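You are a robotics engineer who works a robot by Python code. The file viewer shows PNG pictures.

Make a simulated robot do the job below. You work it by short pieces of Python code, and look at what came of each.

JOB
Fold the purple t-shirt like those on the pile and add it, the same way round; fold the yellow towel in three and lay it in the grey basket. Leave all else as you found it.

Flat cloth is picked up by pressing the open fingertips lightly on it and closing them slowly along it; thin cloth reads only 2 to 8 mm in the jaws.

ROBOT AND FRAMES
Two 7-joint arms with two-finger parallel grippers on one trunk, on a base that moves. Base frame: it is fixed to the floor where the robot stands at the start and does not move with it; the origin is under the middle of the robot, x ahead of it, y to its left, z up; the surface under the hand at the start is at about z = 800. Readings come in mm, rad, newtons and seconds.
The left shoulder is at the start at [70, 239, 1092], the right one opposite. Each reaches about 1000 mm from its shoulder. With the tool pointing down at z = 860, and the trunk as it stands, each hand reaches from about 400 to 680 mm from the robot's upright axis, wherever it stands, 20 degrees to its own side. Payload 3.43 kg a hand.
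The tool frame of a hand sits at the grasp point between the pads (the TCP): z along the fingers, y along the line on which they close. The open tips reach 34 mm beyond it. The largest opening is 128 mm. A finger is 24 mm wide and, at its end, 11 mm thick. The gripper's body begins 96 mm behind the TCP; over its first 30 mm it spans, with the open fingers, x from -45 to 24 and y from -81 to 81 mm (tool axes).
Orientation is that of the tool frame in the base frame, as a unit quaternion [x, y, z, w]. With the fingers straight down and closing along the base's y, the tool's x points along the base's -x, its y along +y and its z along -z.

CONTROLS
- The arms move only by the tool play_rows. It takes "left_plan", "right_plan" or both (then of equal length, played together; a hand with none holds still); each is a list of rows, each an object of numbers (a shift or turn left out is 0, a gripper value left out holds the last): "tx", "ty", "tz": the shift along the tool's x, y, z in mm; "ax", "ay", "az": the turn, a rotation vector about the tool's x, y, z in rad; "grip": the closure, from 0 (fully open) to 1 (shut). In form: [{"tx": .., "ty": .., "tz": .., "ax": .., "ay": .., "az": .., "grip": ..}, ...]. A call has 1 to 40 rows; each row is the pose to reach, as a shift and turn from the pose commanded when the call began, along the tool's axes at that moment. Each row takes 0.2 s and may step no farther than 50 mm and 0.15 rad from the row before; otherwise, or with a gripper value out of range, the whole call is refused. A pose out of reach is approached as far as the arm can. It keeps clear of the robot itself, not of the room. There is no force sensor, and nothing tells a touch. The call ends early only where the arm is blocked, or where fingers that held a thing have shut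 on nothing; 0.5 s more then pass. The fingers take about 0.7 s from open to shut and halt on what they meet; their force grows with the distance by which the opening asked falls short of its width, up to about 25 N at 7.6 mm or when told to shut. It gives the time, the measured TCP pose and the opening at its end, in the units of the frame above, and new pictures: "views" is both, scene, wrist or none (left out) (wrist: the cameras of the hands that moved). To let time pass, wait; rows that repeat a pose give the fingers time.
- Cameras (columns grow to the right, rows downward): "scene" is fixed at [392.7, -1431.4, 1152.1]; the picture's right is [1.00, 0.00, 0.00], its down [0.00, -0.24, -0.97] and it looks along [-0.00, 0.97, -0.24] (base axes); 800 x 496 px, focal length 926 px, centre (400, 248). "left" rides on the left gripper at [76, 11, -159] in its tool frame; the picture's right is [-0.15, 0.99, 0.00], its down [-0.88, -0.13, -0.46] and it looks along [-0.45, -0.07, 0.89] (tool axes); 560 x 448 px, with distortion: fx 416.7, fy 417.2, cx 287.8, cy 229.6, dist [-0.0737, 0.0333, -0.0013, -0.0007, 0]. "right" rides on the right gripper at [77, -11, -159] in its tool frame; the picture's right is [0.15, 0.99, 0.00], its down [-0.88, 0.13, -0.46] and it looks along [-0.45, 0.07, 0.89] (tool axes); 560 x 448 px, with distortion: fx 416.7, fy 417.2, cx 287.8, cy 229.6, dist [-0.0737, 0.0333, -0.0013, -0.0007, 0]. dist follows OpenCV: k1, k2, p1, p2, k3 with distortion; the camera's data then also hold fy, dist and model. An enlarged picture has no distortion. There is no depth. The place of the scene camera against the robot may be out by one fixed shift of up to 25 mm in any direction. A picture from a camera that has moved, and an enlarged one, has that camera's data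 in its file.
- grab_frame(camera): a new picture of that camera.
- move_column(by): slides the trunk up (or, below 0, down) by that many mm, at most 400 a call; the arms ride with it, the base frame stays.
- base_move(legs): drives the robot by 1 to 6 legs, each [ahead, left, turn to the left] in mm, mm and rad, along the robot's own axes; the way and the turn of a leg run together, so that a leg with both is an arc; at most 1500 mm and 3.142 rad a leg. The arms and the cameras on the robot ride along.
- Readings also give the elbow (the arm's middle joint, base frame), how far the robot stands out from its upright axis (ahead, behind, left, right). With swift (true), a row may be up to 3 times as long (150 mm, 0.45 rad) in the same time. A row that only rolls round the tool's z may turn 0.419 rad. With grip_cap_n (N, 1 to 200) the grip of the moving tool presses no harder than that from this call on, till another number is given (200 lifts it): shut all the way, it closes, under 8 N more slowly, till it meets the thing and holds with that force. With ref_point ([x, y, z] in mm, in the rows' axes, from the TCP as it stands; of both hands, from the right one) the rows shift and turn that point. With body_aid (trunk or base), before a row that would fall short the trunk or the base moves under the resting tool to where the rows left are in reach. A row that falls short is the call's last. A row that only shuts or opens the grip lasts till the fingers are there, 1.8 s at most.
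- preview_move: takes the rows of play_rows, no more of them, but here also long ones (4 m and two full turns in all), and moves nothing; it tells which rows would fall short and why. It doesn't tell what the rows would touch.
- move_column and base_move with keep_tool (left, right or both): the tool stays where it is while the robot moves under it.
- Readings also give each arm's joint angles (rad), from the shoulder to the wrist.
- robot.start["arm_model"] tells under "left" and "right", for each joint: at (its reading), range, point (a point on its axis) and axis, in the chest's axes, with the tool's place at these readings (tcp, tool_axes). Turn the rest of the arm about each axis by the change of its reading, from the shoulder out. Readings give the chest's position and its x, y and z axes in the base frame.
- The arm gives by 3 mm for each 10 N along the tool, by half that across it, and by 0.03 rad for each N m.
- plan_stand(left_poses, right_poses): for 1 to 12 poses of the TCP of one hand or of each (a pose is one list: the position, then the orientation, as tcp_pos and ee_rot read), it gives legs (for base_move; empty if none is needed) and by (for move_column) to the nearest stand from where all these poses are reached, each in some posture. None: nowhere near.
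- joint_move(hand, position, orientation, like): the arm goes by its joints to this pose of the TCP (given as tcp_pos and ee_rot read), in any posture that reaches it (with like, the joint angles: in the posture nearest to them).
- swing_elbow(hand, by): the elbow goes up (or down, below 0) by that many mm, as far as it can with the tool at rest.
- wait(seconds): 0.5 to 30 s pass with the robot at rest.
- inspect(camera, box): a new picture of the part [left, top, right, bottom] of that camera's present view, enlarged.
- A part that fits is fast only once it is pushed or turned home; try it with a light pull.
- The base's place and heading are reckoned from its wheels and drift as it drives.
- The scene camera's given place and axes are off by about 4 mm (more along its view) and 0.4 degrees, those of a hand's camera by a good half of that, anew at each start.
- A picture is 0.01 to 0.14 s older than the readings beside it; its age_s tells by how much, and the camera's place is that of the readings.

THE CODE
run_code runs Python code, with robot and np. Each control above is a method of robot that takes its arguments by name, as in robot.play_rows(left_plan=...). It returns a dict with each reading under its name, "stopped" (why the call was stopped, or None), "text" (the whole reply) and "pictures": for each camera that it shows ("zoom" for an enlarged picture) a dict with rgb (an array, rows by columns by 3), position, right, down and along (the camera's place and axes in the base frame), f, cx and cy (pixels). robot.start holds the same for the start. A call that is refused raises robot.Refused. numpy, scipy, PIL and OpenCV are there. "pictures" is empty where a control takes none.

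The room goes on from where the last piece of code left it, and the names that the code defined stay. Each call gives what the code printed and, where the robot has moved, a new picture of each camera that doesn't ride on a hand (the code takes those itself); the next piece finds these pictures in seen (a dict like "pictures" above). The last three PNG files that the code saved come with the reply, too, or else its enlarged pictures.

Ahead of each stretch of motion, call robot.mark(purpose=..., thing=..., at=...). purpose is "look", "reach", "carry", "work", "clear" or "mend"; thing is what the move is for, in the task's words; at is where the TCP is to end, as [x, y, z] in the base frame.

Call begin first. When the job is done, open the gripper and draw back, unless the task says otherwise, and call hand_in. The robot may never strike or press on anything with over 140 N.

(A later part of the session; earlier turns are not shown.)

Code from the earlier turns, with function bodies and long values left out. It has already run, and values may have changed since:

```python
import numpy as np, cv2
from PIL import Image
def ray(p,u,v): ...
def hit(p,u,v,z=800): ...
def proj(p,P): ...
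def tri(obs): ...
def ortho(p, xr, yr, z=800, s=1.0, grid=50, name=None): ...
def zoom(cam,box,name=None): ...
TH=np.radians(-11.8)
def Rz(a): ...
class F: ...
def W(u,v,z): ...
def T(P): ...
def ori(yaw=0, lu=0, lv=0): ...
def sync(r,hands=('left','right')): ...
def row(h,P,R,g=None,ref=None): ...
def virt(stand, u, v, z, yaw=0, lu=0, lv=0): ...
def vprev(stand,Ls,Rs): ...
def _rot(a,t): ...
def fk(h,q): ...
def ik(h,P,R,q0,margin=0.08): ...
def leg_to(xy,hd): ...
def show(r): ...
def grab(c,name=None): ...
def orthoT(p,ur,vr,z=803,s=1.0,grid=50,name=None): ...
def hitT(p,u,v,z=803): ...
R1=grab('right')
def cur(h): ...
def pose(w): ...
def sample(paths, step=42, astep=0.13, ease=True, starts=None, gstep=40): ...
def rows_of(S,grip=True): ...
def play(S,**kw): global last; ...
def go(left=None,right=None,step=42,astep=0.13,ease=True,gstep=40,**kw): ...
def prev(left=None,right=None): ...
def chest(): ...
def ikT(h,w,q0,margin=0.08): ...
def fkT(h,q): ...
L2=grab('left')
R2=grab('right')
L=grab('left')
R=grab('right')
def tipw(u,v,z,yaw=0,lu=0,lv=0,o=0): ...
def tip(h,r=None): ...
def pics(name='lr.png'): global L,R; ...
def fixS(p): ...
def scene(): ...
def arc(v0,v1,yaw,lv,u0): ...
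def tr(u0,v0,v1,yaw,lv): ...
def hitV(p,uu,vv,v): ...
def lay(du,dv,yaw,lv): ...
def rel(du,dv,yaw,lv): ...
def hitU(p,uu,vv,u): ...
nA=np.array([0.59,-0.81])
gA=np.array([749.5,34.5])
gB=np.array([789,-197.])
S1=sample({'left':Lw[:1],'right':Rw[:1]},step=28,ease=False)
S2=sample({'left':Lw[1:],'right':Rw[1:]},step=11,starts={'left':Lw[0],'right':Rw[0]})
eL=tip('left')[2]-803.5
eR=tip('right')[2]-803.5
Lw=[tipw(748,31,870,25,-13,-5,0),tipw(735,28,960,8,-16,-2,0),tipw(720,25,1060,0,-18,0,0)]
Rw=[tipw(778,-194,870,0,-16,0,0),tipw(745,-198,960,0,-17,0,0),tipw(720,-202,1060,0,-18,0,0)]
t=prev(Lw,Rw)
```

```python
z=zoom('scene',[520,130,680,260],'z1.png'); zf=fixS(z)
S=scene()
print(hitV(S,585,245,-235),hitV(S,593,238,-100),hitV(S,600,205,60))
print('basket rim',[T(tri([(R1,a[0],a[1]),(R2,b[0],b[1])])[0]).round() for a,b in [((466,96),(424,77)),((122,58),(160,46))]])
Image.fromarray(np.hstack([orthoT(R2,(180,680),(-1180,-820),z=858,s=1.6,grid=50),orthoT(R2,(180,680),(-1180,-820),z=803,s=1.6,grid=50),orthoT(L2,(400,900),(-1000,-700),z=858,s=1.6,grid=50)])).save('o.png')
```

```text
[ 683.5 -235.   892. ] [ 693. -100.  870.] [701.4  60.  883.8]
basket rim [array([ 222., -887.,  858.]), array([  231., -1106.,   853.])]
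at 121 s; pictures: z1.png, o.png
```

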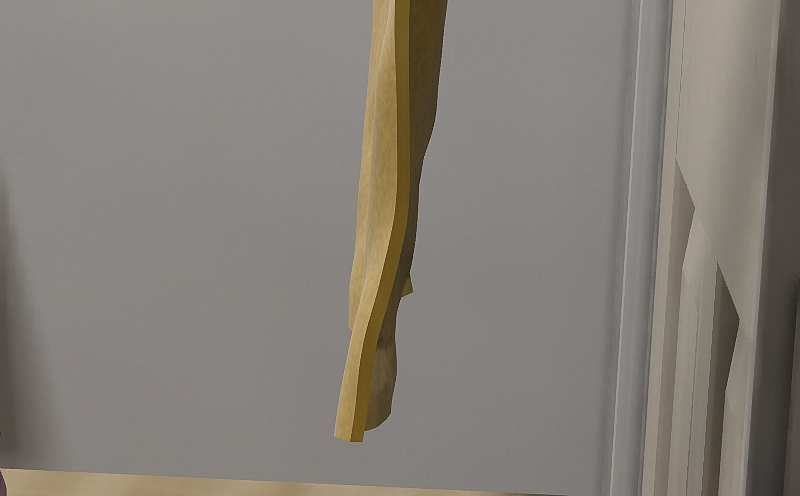

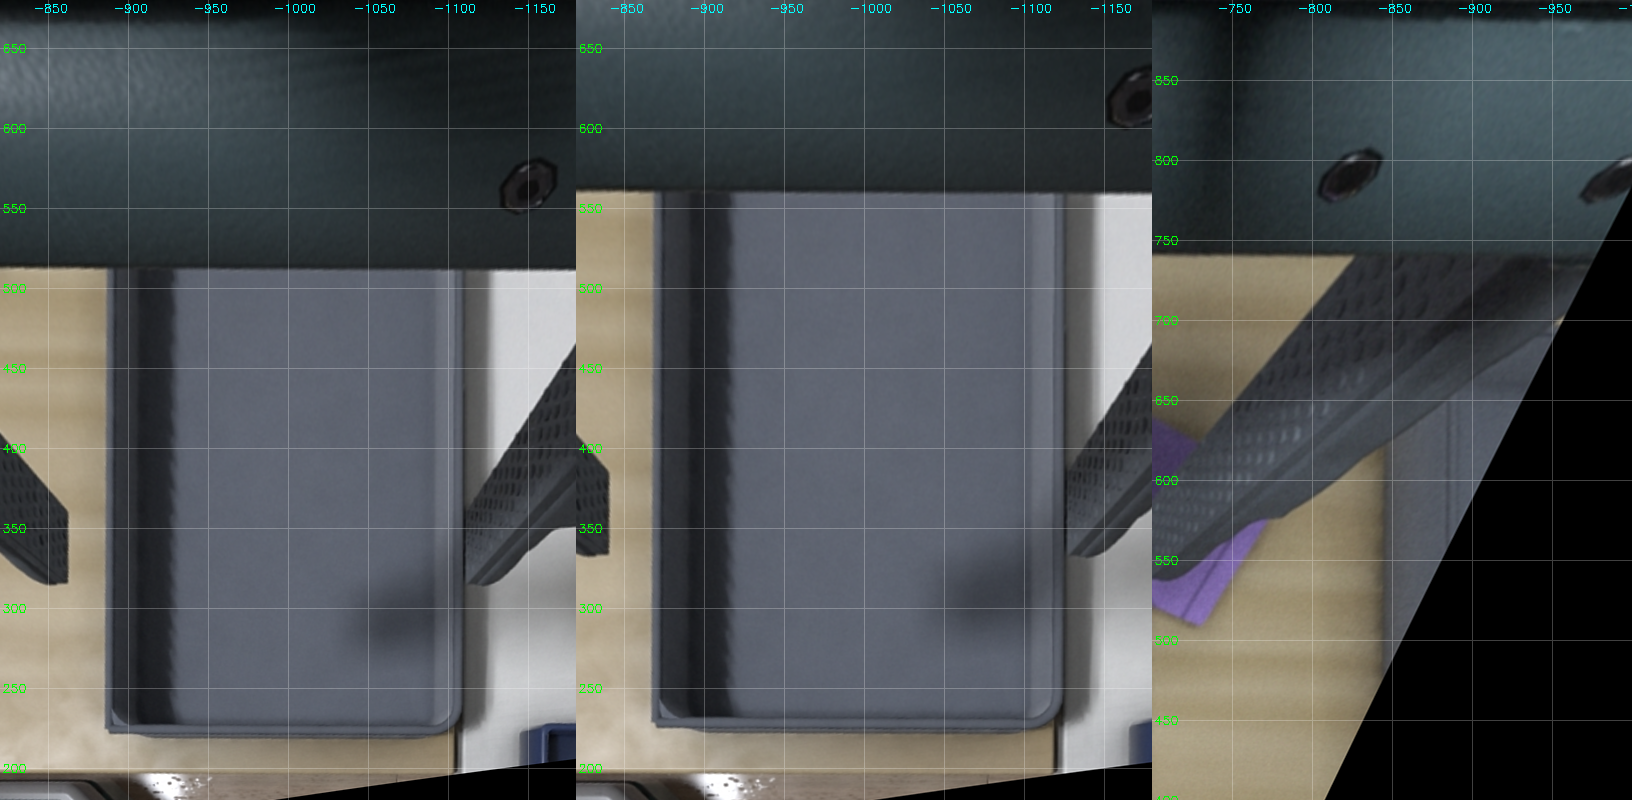

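```python
robot.mark(purpose='carry',thing='yellow towel to the free part of the table',at=[float(a) for a in W(700,-660,1220)])
last=robot.base_move(legs=[leg_to(W(-85,-585,0),TH)]); sync(last); show(last)
last=robot.move_column(by=-65); sync(last); show(last)
print(tip('left'),tip('right'))
S=scene()
z=zoom('scene',[480,300,720,450],'z1.png')
```

```text
t 124.6 stopped None
left T [ 685.6 -431.5 1291.9] err [0. 0. 0.] aerr 0.0 open 4.9 q [ 1.72  0.41 -1.44  1.35 -1.73  1.6  -2.22] elb [ 387. -184. 1443.]
right T [ 687.3 -659.  1292.4] err [0. 0. 0.] aerr 0.0 open 4.2 q [ 1.84  0.34 -1.64  1.31 -1.59  1.48 -2.17] elb [ 392. -917. 1485.]
base [ -77.6 -570.6    0. ] 0.34 chest z 1376.1 out [790.0, 300.0, 460.0, 430.0]
t 126.5 stopped None
left T [ 685.4 -429.9 1227.6] err [0. 0. 0.] aerr 0.0 open 4.9 q [ 1.72  0.41 -1.43  1.35 -1.73  1.61 -2.22] elb [ 387. -184. 1378.]
right T [ 686.8 -657.6 1227.9] err [0. 0. 0.] aerr 0.0 open 4.2 q [ 1.84  0.34 -1.64  1.31 -1.59  1.48 -2.17] elb [ 392. -917. 1420.]
base [ -77.7 -570.5    0. ] 0.34 chest z 1310.8 out [790.0, 300.0, 460.0, 430.0]
[ 695.9 -429.9 1195.3] [ 697.3 -657.6 1195.6]
at 127 s; pictures: scene, z1.png
```

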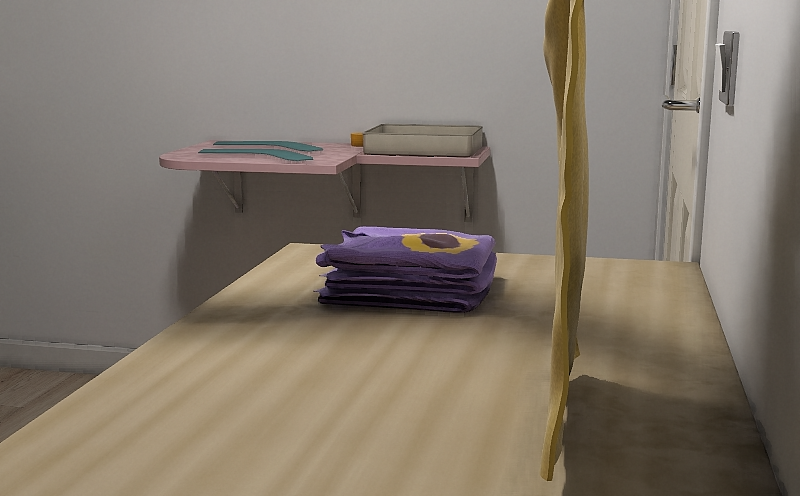

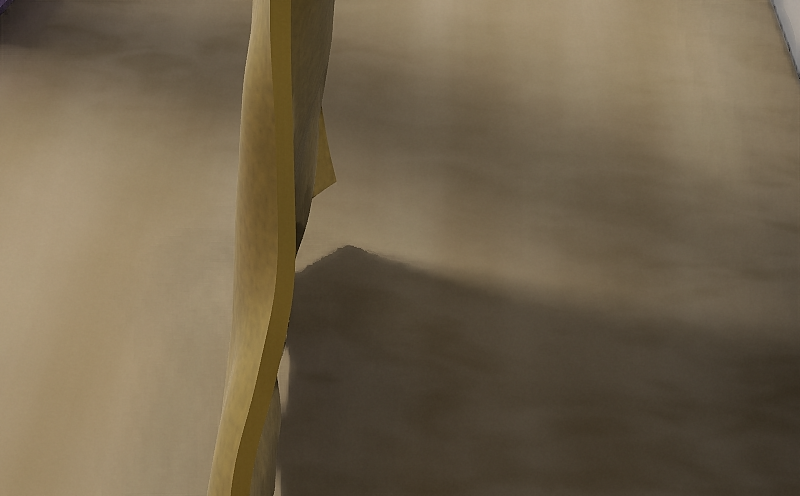

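```python
print(hitV(S,548,480,-692),hitV(S,580,355,-395))
pts=[(655,1180,-16),(575,1137,-12),(475,1066,-6),(388,990,0),(345,930,4)]
Lw=[tipw(u,-430,z,0,lu,0,0) for u,z,lu in pts]; Rw=[tipw(u,-658,z,0,lu,0,0) for u,z,lu in pts]
t=prev(Lw,Rw)
if 'every row' in t:
    robot.mark(purpose='work',thing='yellow towel, spread it and fold the first third',at=[float(a) for a in W(480,-658,848)])
    go(Lw,Rw,step=26)
    print(tip('left'),tip('right'))
    pics()
    S=scene()
    orthoT(S,(250,780),(-780,-300),z=803,s=1.6,name='o.png')
```

```text
[ 666.9 -692.   822.7] [ 684.5 -395.   812.8]
PREVIEW: every row is in reach
t 132.1 stopped None
left T [ 347.9 -430.8  963. ] err [ 0.6 -0.8 -0.9] aerr 0.3 open 4.9 q [ 1.31  0.65 -1.6   2.24 -1.79  1.55 -1.55] elb [ 335.  -93. 1216.]
right T [ 346.5 -657.8  963.5] err [-0.8  0.2 -0.4] aerr 0.2 open 4.2 q [ 1.49  0.51 -1.83  2.21 -1.73  1.37 -1.42] elb [ 380. -987. 1273.]
base [ -77.7 -570.5    0. ] 0.46 chest z 1310.5 out [540.0, 300.0, 540.0, 500.0]
[ 345.7 -430.8  929.1] [ 344.1 -657.9  929.6]
at 132 s; pictures: scene, lr.png, o.png
```

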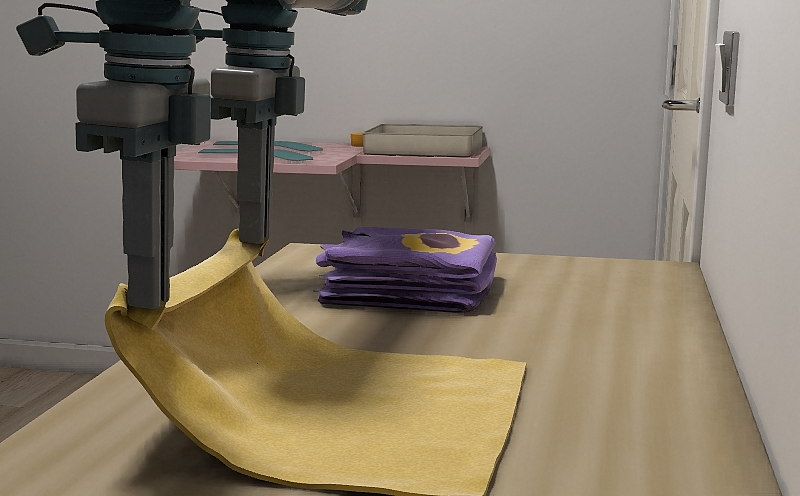

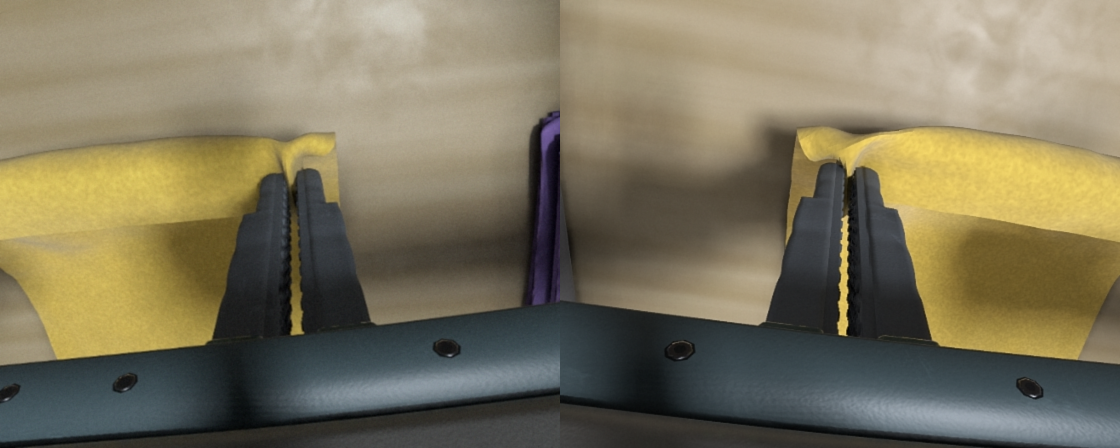

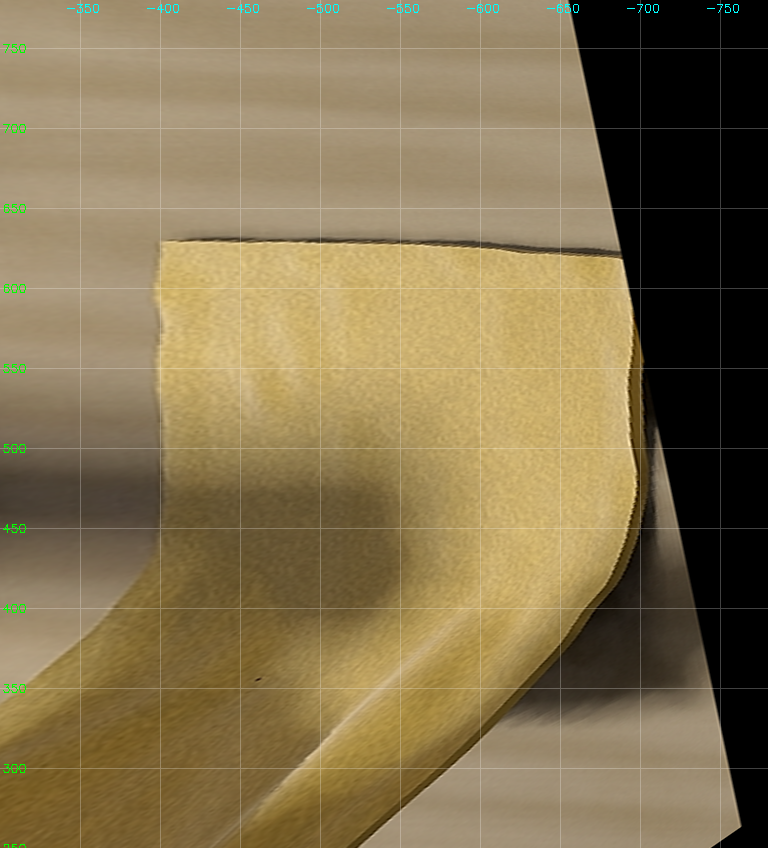

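```python
pts=[(350,897,0),(394,870,-6),(438,842,-11),(456,816,-12)]
Lw=[tipw(u+3*k/3,-428.5,z,0,lu,0,0) for k,(u,z,lu) in enumerate(pts)]; Rw=[tipw(u-3*k/3,-656.5,z,0,lu,0,0) for k,(u,z,lu) in enumerate(pts)]
t=prev(Lw,Rw)
if 'every row' in t:
    go(Lw,Rw,step=20)
    print(tip('left'),tip('right'))
    pics()
    Image.fromarray(np.hstack([orthoT(L,(300,680),(-560,-320),z=807,s=2.2,grid=20),orthoT(R,(300,680),(-760,-520),z=807,s=2.2,grid=20)])).save('o.png')
```

```text
PREVIEW: every row is in reach
t 134.6 stopped None
left T [ 452.  -429.4  848.2] err [ 0.  -0.9 -1.1] aerr 0.3 open 4.9 q [ 1.16  0.61 -1.7   1.98 -2.25  1.35 -1.66] elb [ 325. -109. 1160.]
right T [ 445.7 -656.8  849.5] err [-0.2 -0.3  0.2] aerr 0.2 open 4.2 q [ 1.34  0.46 -1.95  1.96 -2.19  1.24 -1.45] elb [ 375. -970. 1210.]
base [ -77.7 -570.5    0. ] 0.46 chest z 1311.0 out [560.0, 300.0, 530.0, 480.0]
[ 458.9 -429.4  814.9] [ 452.7 -656.9  816.2]
at 135 s; pictures: scene, lr.png, o.png
```

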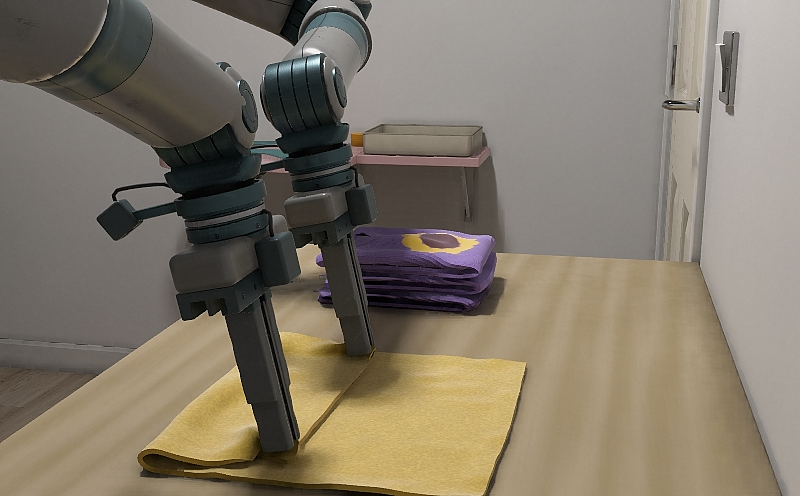

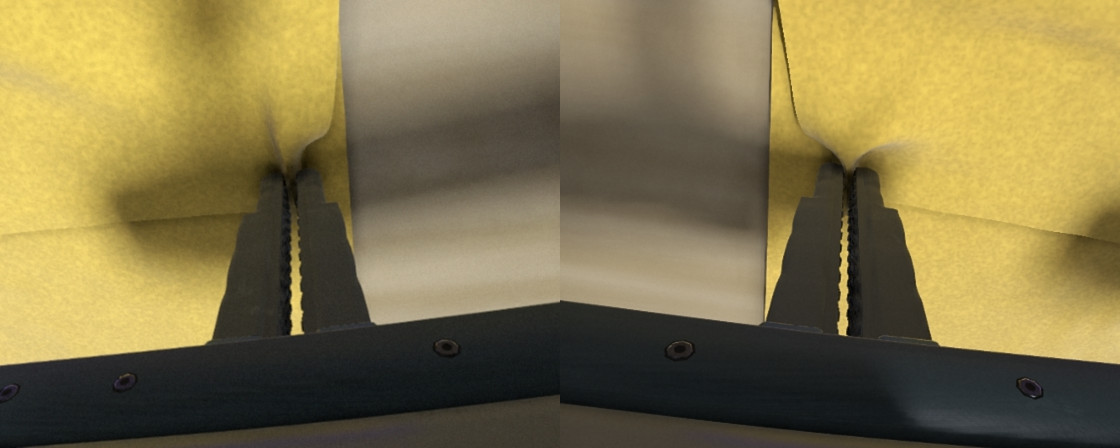

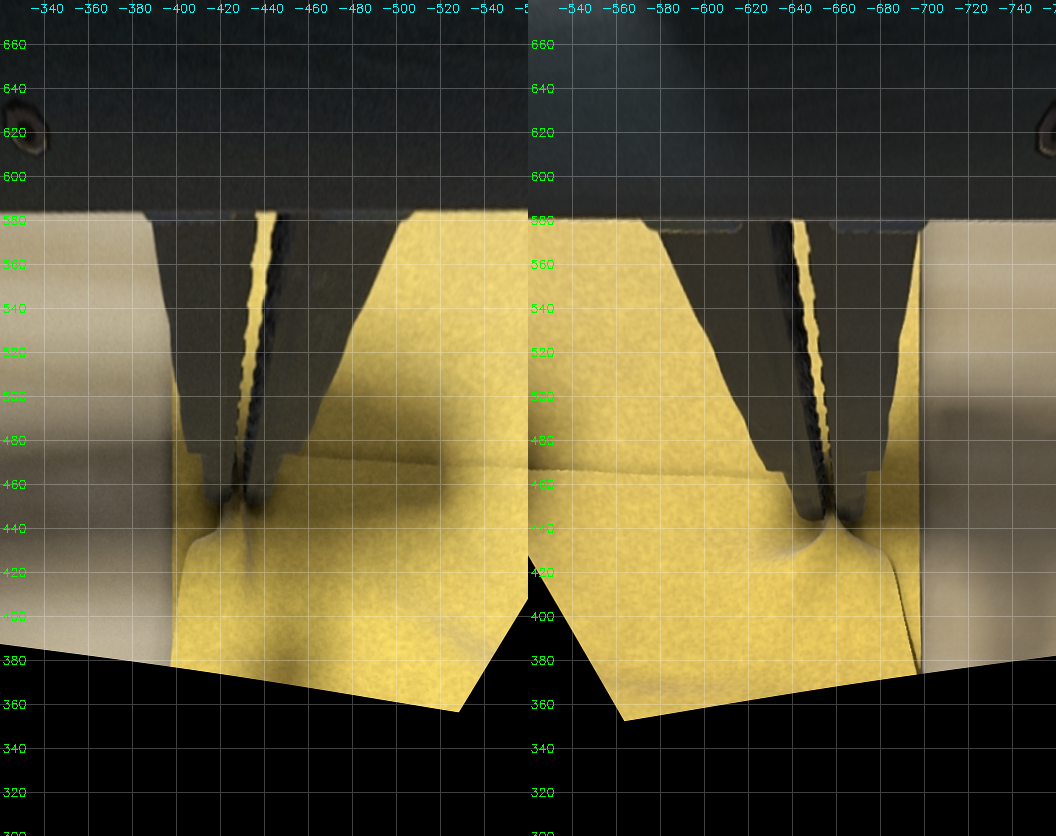

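```python
S=scene()
z=zoom('scene',[120,400,330,496],'z1.png'); zf=fixS(z)
print('fold R',hitV(S,137,458,-698),'edge R',hitV(S,300,455,-670),'far R',hitT(S,488,492,803).round(1),'far L',hitT(S,526,362,803).round(1),'fold L',hitV(S,272,338,-398))
print(proj(S,[W(*tip('right')),W(*tip('left'))]))
orthoT(S,(250,780),(-780,-300),z=806,s=1.6,name='o.png');
```

```text
fold R [ 342.6 -698.   809.9] edge R [ 469.7 -670.   811.8] far R [ 622.2 -682.6  803. ] far L [ 629.6 -400.8  803. ] fold L [ 349.9 -398.   808.3]
[[284.78999263 440.96130871]
 [360.58076203 348.90813397]]
at 135 s; pictures: z1.png, o.png
```

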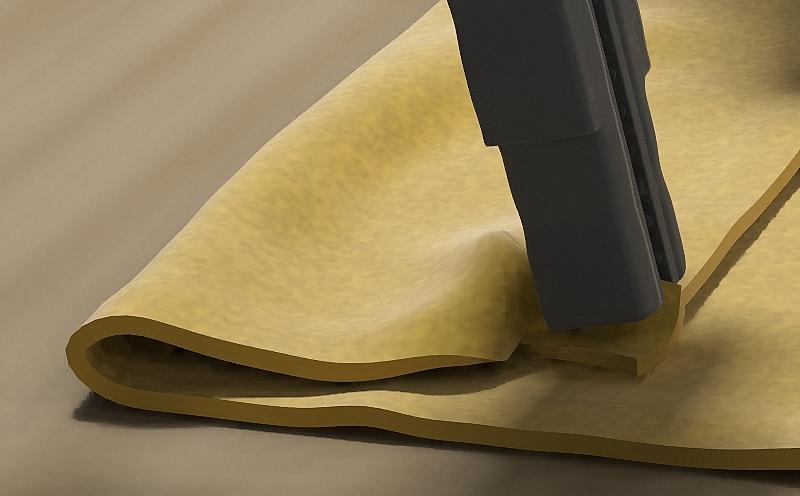

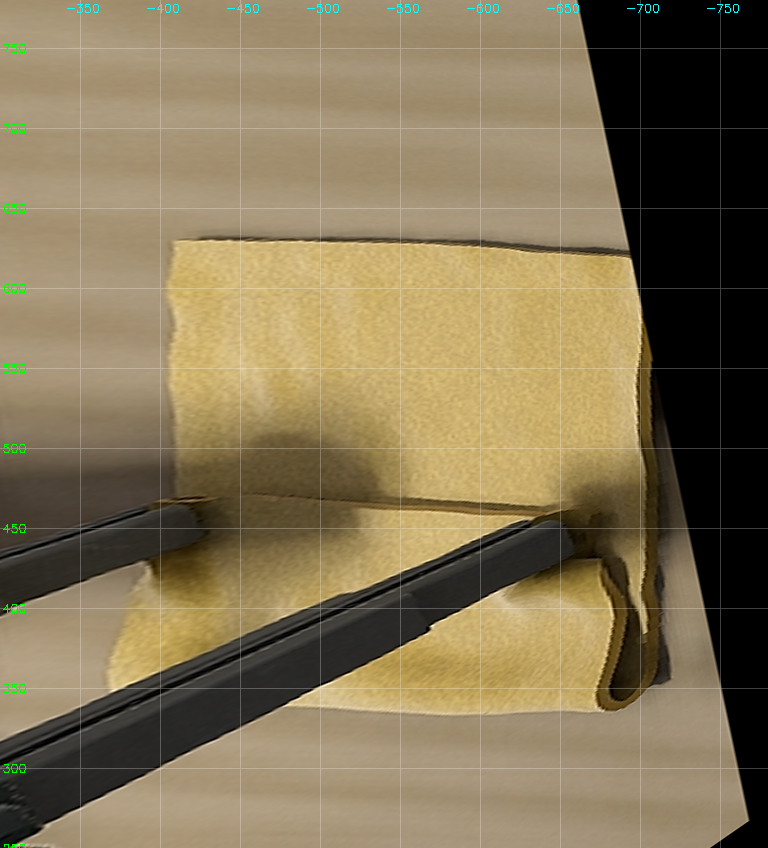

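```python
go([tipw(460,-433,809.5,0,-10,0,0)],[tipw(453,-661,808.7,0,-10,0,0)],step=8)
go([tipw(460,-417,809.5,0,-10,0,38)],[tipw(453,-677,808.7,0,-10,0,38)],gstep=8,ease=False)
print(tip('left'),tip('right'))
pics('lr0.png')
z=zoom('scene',[120,400,330,496],'z1.png')
```

```text
t 135.5 stopped None
left T [ 454.7 -433.5  843. ] err [ 0.6 -0.5  0. ] aerr 0.2 open 4.9 q [ 1.16  0.59 -1.7   1.94 -2.21  1.34 -1.69] elb [ 329. -115. 1159.]
right T [ 446.7 -659.7  843.2] err [-0.4  1.3  1. ] aerr 0.1 open 4.2 q [ 1.34  0.47 -1.95  1.93 -2.15  1.22 -1.49] elb [ 375. -971. 1209.]
base [ -77.7 -570.5    0. ] 0.46 chest z 1311.0 out [560.0, 300.0, 520.0, 480.0]
t 137.0 stopped None
left T [ 454.1 -418.5  842.8] err [-0.  -1.5 -0.2] aerr 0.2 open 38.1 q [ 1.16  0.62 -1.7   1.95 -2.2   1.34 -1.71] elb [ 322. -103. 1162.]
right T [ 446.3 -676.8  842.6] err [-0.8  0.2  0.4] aerr 0.3 open 37.8 q [ 1.34  0.51 -1.96  1.95 -2.15  1.2  -1.52] elb [ 369. -986. 1211.]
base [ -77.7 -570.5    0. ] 0.46 chest z 1311.0 out [560.0, 300.0, 540.0, 500.0]
[ 459.9 -418.4  809.3] [ 452.1 -676.7  809.1]
at 137 s; pictures: scene, lr0.png, z1.png
```

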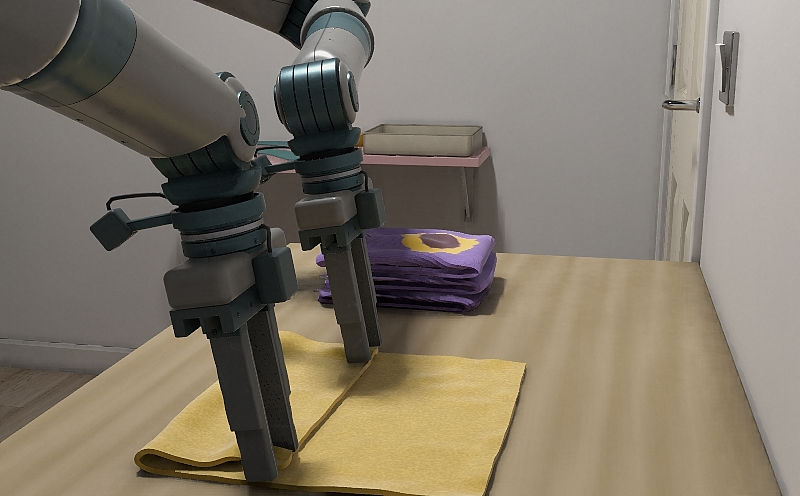

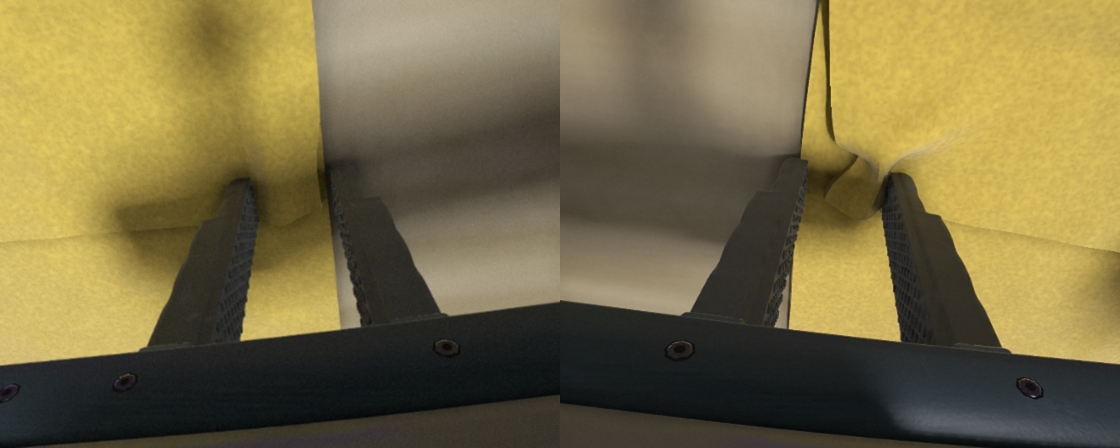

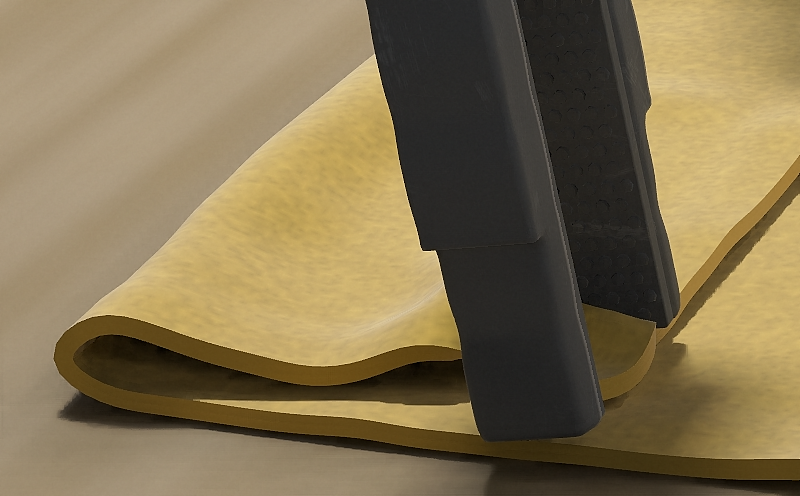

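```python
go([tipw(460,-416,818,0,-10,0,38),tipw(462,-414,835,0,-8,0,38)],[tipw(453,-682,812,0,-10,0,38),tipw(453,-712,813,0,-8,0,38)],step=12,ease=False)
robot.mark(purpose='reach',thing='yellow towel, far corners',at=[float(a) for a in W(606,-684,837)])
Lw=[tipw(500,-412,880,30,-4,0,34),tipw(612,-413,862,90,0,0,28)]
Rw=[tipw(490,-705,880,-30,-4,0,34),tipw(603,-683,862,-90,0,0,28)]
t=prev(Lw,Rw)
if 'every row' in t:
    go(Lw,Rw,step=36)
    pics()
    Image.fromarray(np.hstack([orthoT(L,(420,680),(-560,-320),z=804,s=2.6,grid=20),orthoT(R,(420,680),(-760,-520),z=804,s=2.6,grid=20)])).save('o.png')
    z=zoom('scene',[120,330,400,496],'z1.png')
```

```text
t 138.4 stopped None
left T [ 457.5 -414.7  867.8] err [ 0.2 -0.7 -0.9] aerr 0.2 open 37.8 q [ 1.2   0.64 -1.68  1.96 -2.12  1.36 -1.74] elb [ 325.  -98. 1178.]
right T [ 448.  -712.   846.4] err [-0.3 -0.  -0.3] aerr 0.3 open 37.4 q [ 1.36  0.58 -1.96  1.96 -2.1   1.18 -1.59] elb [  356. -1016.  1221.]
base [ -77.7 -570.5    0. ] 0.46 chest z 1311.0 out [570.0, 300.0, 540.0, 530.0]
PREVIEW: every row is in reach
t 141.8 stopped None
left T [ 611.8 -414.2  895.2] err [-0.2 -1.2 -0.8] aerr 0.2 open 29.0 q [ 1.22  0.43 -1.43  1.31 -1.88  1.48 -0.7 ] elb [ 367. -179. 1176.]
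right T [ 602.4 -683.6  895.4] err [-0.6 -0.6 -0.6] aerr 0.3 open 28.3 q [ 1.36  0.39 -1.69  1.33 -1.72  1.33 -0.59] elb [ 391. -937. 1220.]
base [ -77.7 -570.5    0. ] 0.34 chest z 1311.0 out [760.0, 300.0, 470.0, 450.0]
at 142 s; pictures: scene, lr.png, o.png, z1.png
```

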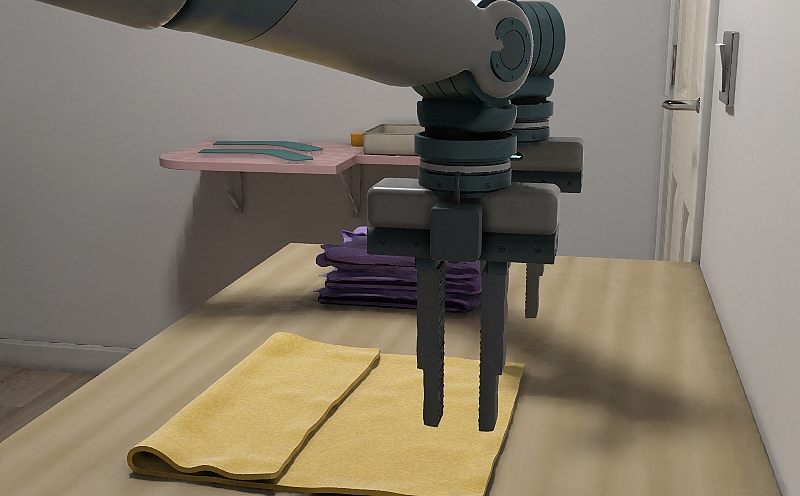

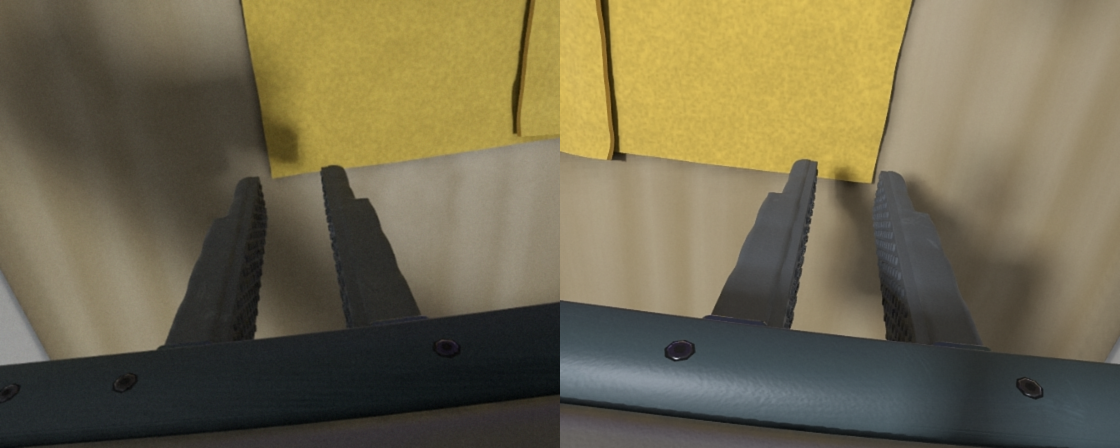

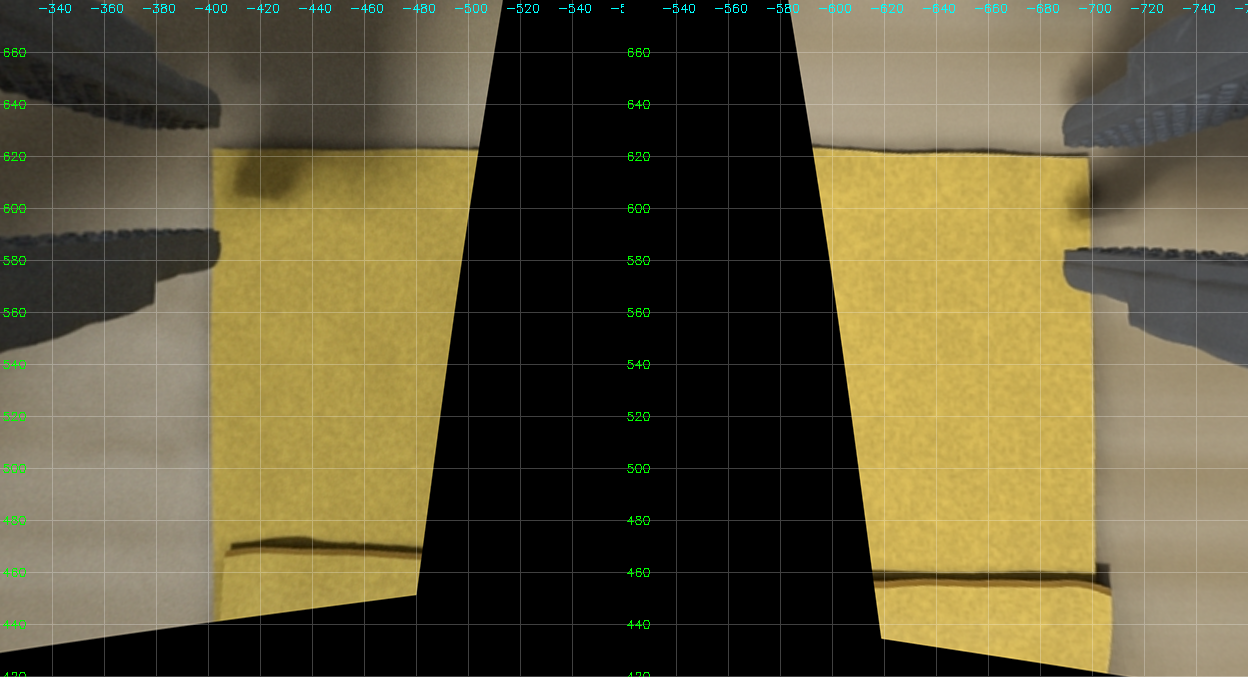

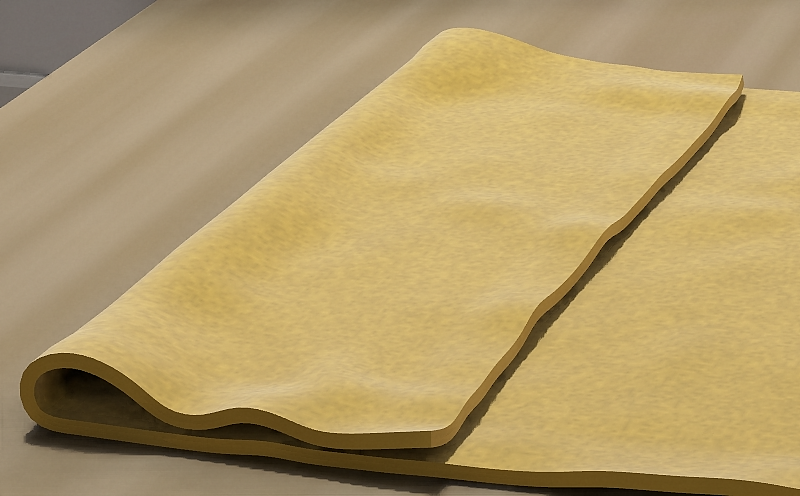

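```python
Lw=[tipw(604.5,-415,825,90,0,0,28),tipw(604.5,-415,801,90,0,0,28)]
Rw=[tipw(602.5,-684,825,-90,0,0,28),tipw(602.5,-684,801,-90,0,0,28)]
S1=sample({'left':Lw[:1],'right':Rw[:1]},step=22,ease=False)
S2=sample({'left':Lw[1:],'right':Rw[1:]},step=11,starts={'left':Lw[0],'right':Rw[0]})
play({h:np.vstack([S1[h],S2[h]]) for h in S1})
print(tip('left'),tip('right'))
if tip('left')[2]>801.5 and tip('right')[2]>801.5:
    go([tipw(594,-415,801,90,0,0,0)],[tipw(592,-684,801,-90,0,0,0)],gstep=5.6,ease=False)
pics()
z=zoom('scene',[400,400,560,496],'z1.png')
```

```text
t 143.5 stopped None
left T [ 604.5 -415.7  837.3] err [-0.  -0.7  2.3] aerr 0.3 open 26.2 q [ 1.15  0.4  -1.46  1.24 -1.92  1.39 -0.72] elb [ 360. -189. 1147.]
right T [ 602.7 -684.   837.8] err [ 0.2 -0.   2.8] aerr 0.3 open 28.3 q [ 1.29  0.35 -1.73  1.23 -1.75  1.24 -0.63] elb [ 388. -921. 1190.]
base [ -77.7 -570.5    0. ] 0.46 chest z 1311.2 out [750.0, 300.0, 460.0, 440.0]
[ 604.3 -415.7  803.3] [ 602.6 -684.   803.8]
t 145.1 stopped None
left T [ 596.  -416.4  837.5] err [ 2.  -1.4  2.5] aerr 0.5 open 5.2 q [ 1.14  0.42 -1.46  1.3  -1.94  1.39 -0.69] elb [ 357. -181. 1146.]
right T [ 593.4 -684.4  838.1] err [ 1.4 -0.4  3.1] aerr 0.3 open 8.4 q [ 1.29  0.37 -1.74  1.29 -1.77  1.24 -0.59] elb [ 385. -931. 1191.]
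base [ -77.7 -570.5    0. ] 0.46 chest z 1311.1 out [740.0, 300.0, 460.0, 440.0]
at 145 s; pictures: scene, lr.png, z1.png
```

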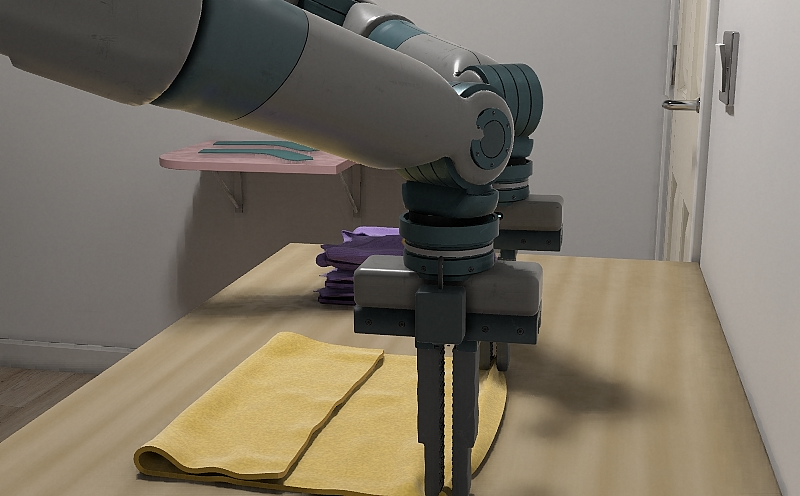

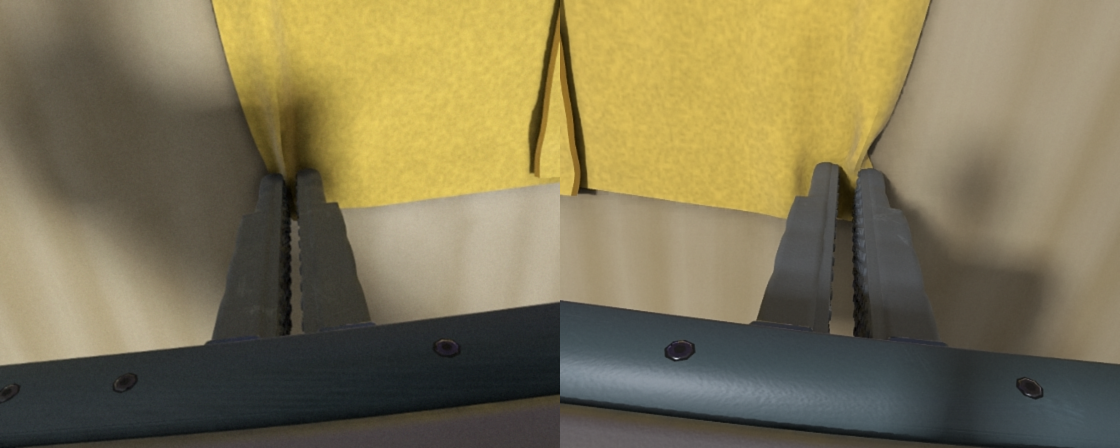

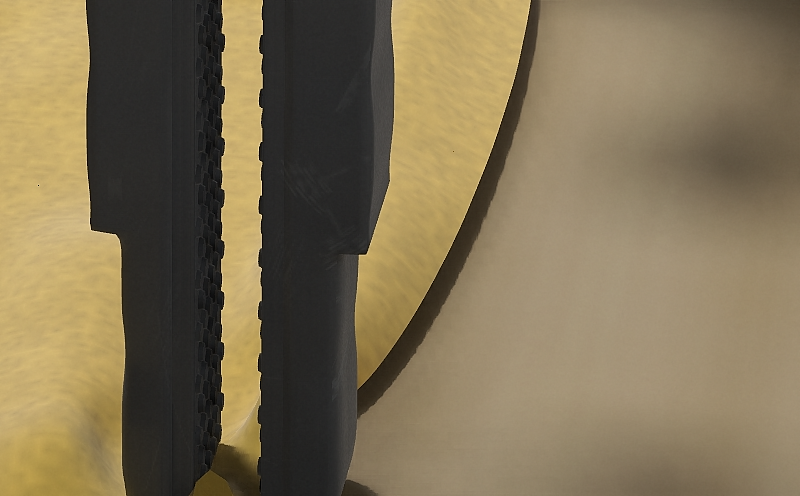

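```python
pts=[(586,838,-2),(550,882,-10),(488,906,-20),(422,886,-30),(390,850,-36),(382,832,-38)]
Lw=[tipw(u+2,-415,z,90,lu,0,0) for u,z,lu in pts]; Rw=[tipw(u-2,-684,z,-90,lu,0,0) for u,z,lu in pts]
t=prev(Lw,Rw)
if 'every row' in t:
    robot.mark(purpose='work',thing='yellow towel, fold the last third over',at=[float(a) for a in W(*Rw[-1][:3])])
    go(Lw,Rw,step=24)
    print(tip('left'),tip('right'))
    pics()
    z=zoom('scene',[110,370,340,496],'z1.png')
    Image.fromarray(np.hstack([orthoT(L,(300,560),(-560,-320),z=815,s=2.6,grid=20),orthoT(R,(300,560),(-760,-520),z=815,s=2.6,grid=20)])).save('o.png')
```

```text
PREVIEW: left hand would fall short: row 6 (row 6: joint 3, 5 at its end (1 is at the shoulder); short by 11.0 mm and 0.017 rad; another posture of the arm reaches the last pose; with body_aid the robot looks for a place from which the rows are in reach)
at 145 s; pictures: scene
```

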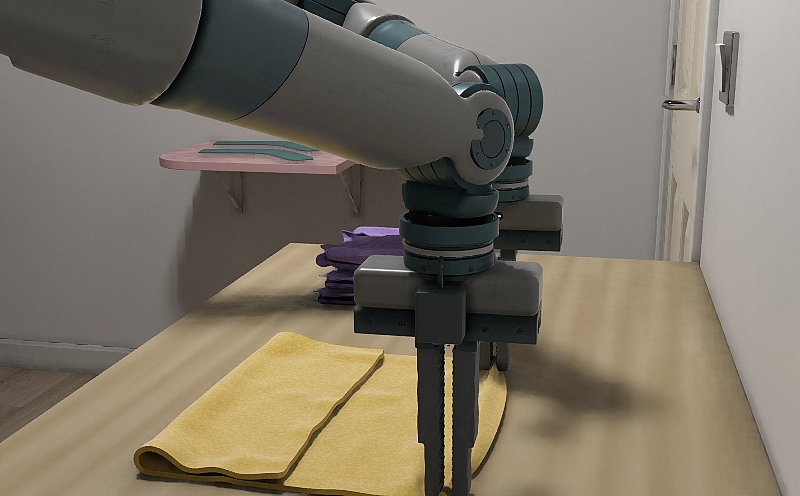

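```python
pts=[(586,838,-2),(550,882,-8),(488,906,-15),(422,886,-21),(390,850,-24),(382,830,-25)]
Lw=[tipw(u+2,-415,z,90,lu,0,0) for u,z,lu in pts]; Rw=[tipw(u-2,-684,z,-90,lu,0,0) for u,z,lu in pts]
t=prev(Lw,Rw)
if 'every row' in t:
    robot.mark(purpose='work',thing='yellow towel, fold the last third over',at=[float(a) for a in W(*Rw[-1][:3])])
    go(Lw,Rw,step=24)
    print(tip('left'),tip('right'))
    pics()
    z=zoom('scene',[110,370,340,496],'z1.png')
    Image.fromarray(np.hstack([orthoT(L,(300,560),(-560,-320),z=815,s=2.6,grid=20),orthoT(R,(300,560),(-760,-520),z=815,s=2.6,grid=20)])).save('o.png')
```

```text
PREVIEW: every row is in reach
t 148.8 stopped None
left T [ 369.9 -415.9  859.9] err [ 0.2 -0.9 -0.9] aerr 0.3 open 4.9 q [ 0.93  0.69 -1.64  2.32 -2.7   1.6   0.07] elb [ 267.  -80. 1099.]
right T [ 365.2 -683.6  861.1] err [-0.4  0.4  0.3] aerr 0.3 open 2.8 q [ 1.18  0.55 -1.95  2.31 -2.63  1.55  0.36] elb [  340. -1003.  1154.]
base [ -77.7 -570.5    0. ] 0.34 chest z 1311.1 out [500.0, 300.0, 560.0, 510.0]
[ 384.1 -415.8  829. ] [ 379.5 -683.7  830.2]
at 149 s; pictures: scene, lr.png, z1.png, o.png
```

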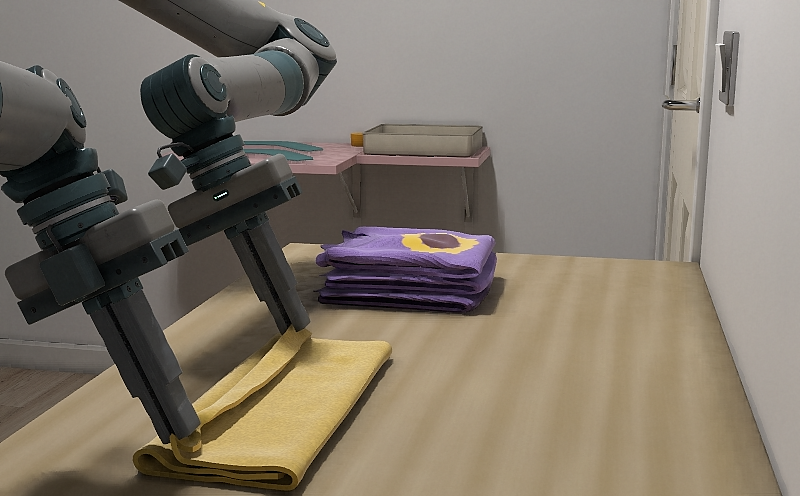

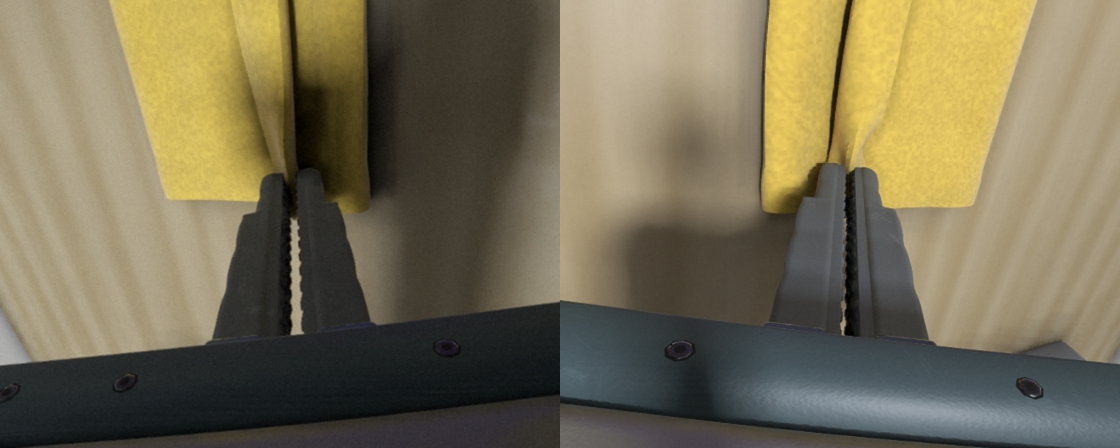

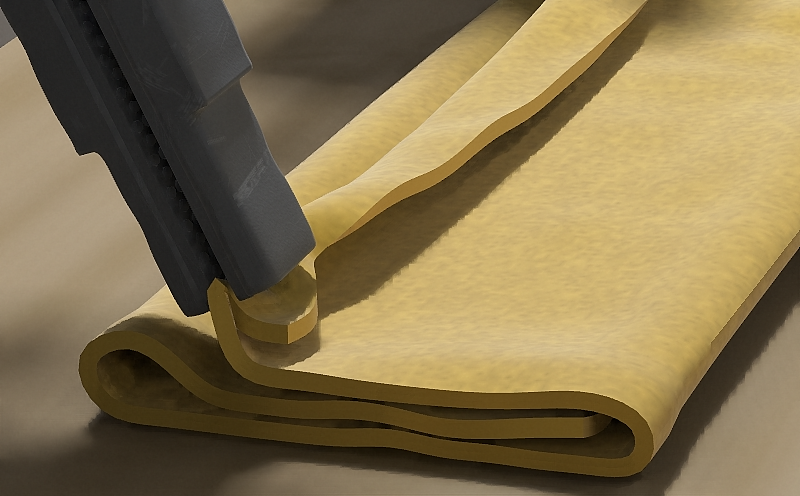

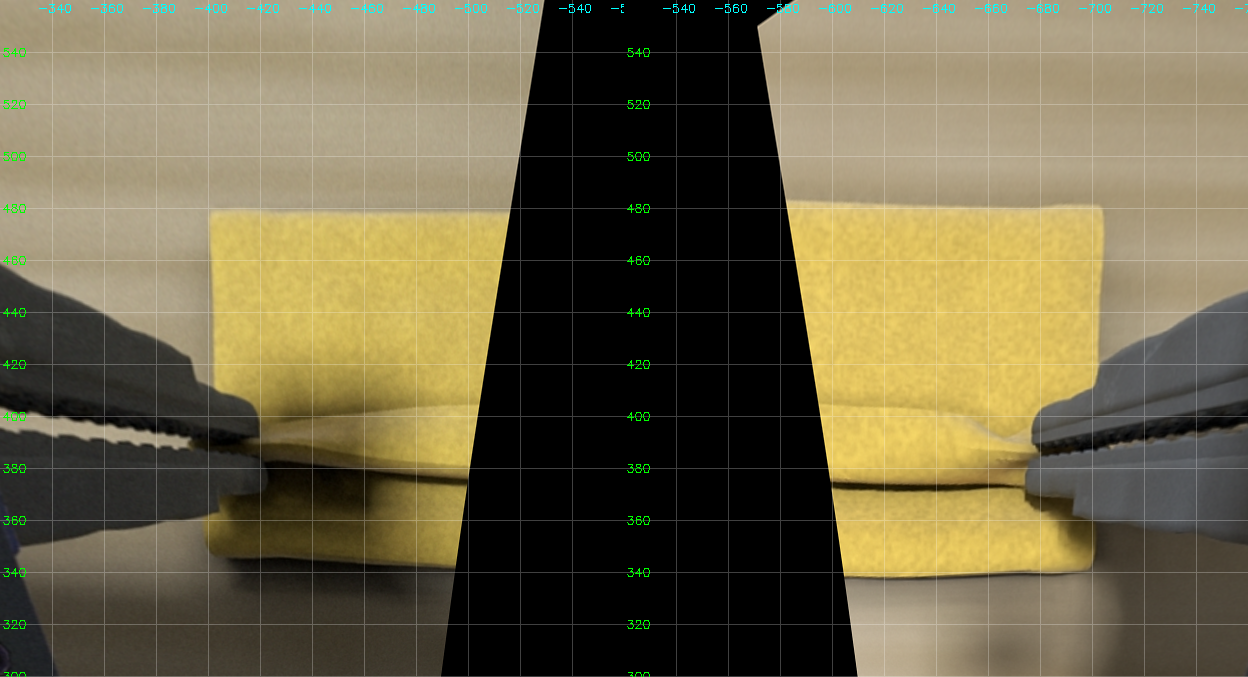

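```python
pts=[(376,830,-17,10),(364,829,-6,22),(344,829,3,24),(318,833,8,24)]
Lw=[tipw(u+2,-415,z+0.8,90,lu,0,o) for u,z,lu,o in pts]; Rw=[tipw(u-2,-683,z,-90,lu,0,o) for u,z,lu,o in pts]
t=prev(Lw,Rw)
if 'every row' in t:
    go(Lw,Rw,step=12,gstep=10)
    print(tip('left'),tip('right'))
    pics()
    z=zoom('scene',[100,320,400,496],'z1.png')
```

```text
PREVIEW: every row is in reach
t 151.0 stopped None
left T [ 325.  -415.8  866.9] err [ 0.3 -0.8 -0.6] aerr 0.2 open 24.8 q [ 1.02  0.68 -1.53  2.15 -1.96  1.56 -0.11] elb [ 290.  -84. 1128.]
right T [ 320.2 -683.   866.7] err [-0.5 -0.   0. ] aerr 0.4 open 24.8 q [ 1.26  0.57 -1.84  2.14 -1.9   1.36  0.06] elb [  349. -1010.  1186.]
base [ -77.7 -570.5    0. ] 0.34 chest z 1310.9 out [520.0, 300.0, 550.0, 520.0]
[ 320.2 -415.9  833.2] [ 315.6 -683.2  833. ]
at 151 s; pictures: scene, lr.png, z1.png
```

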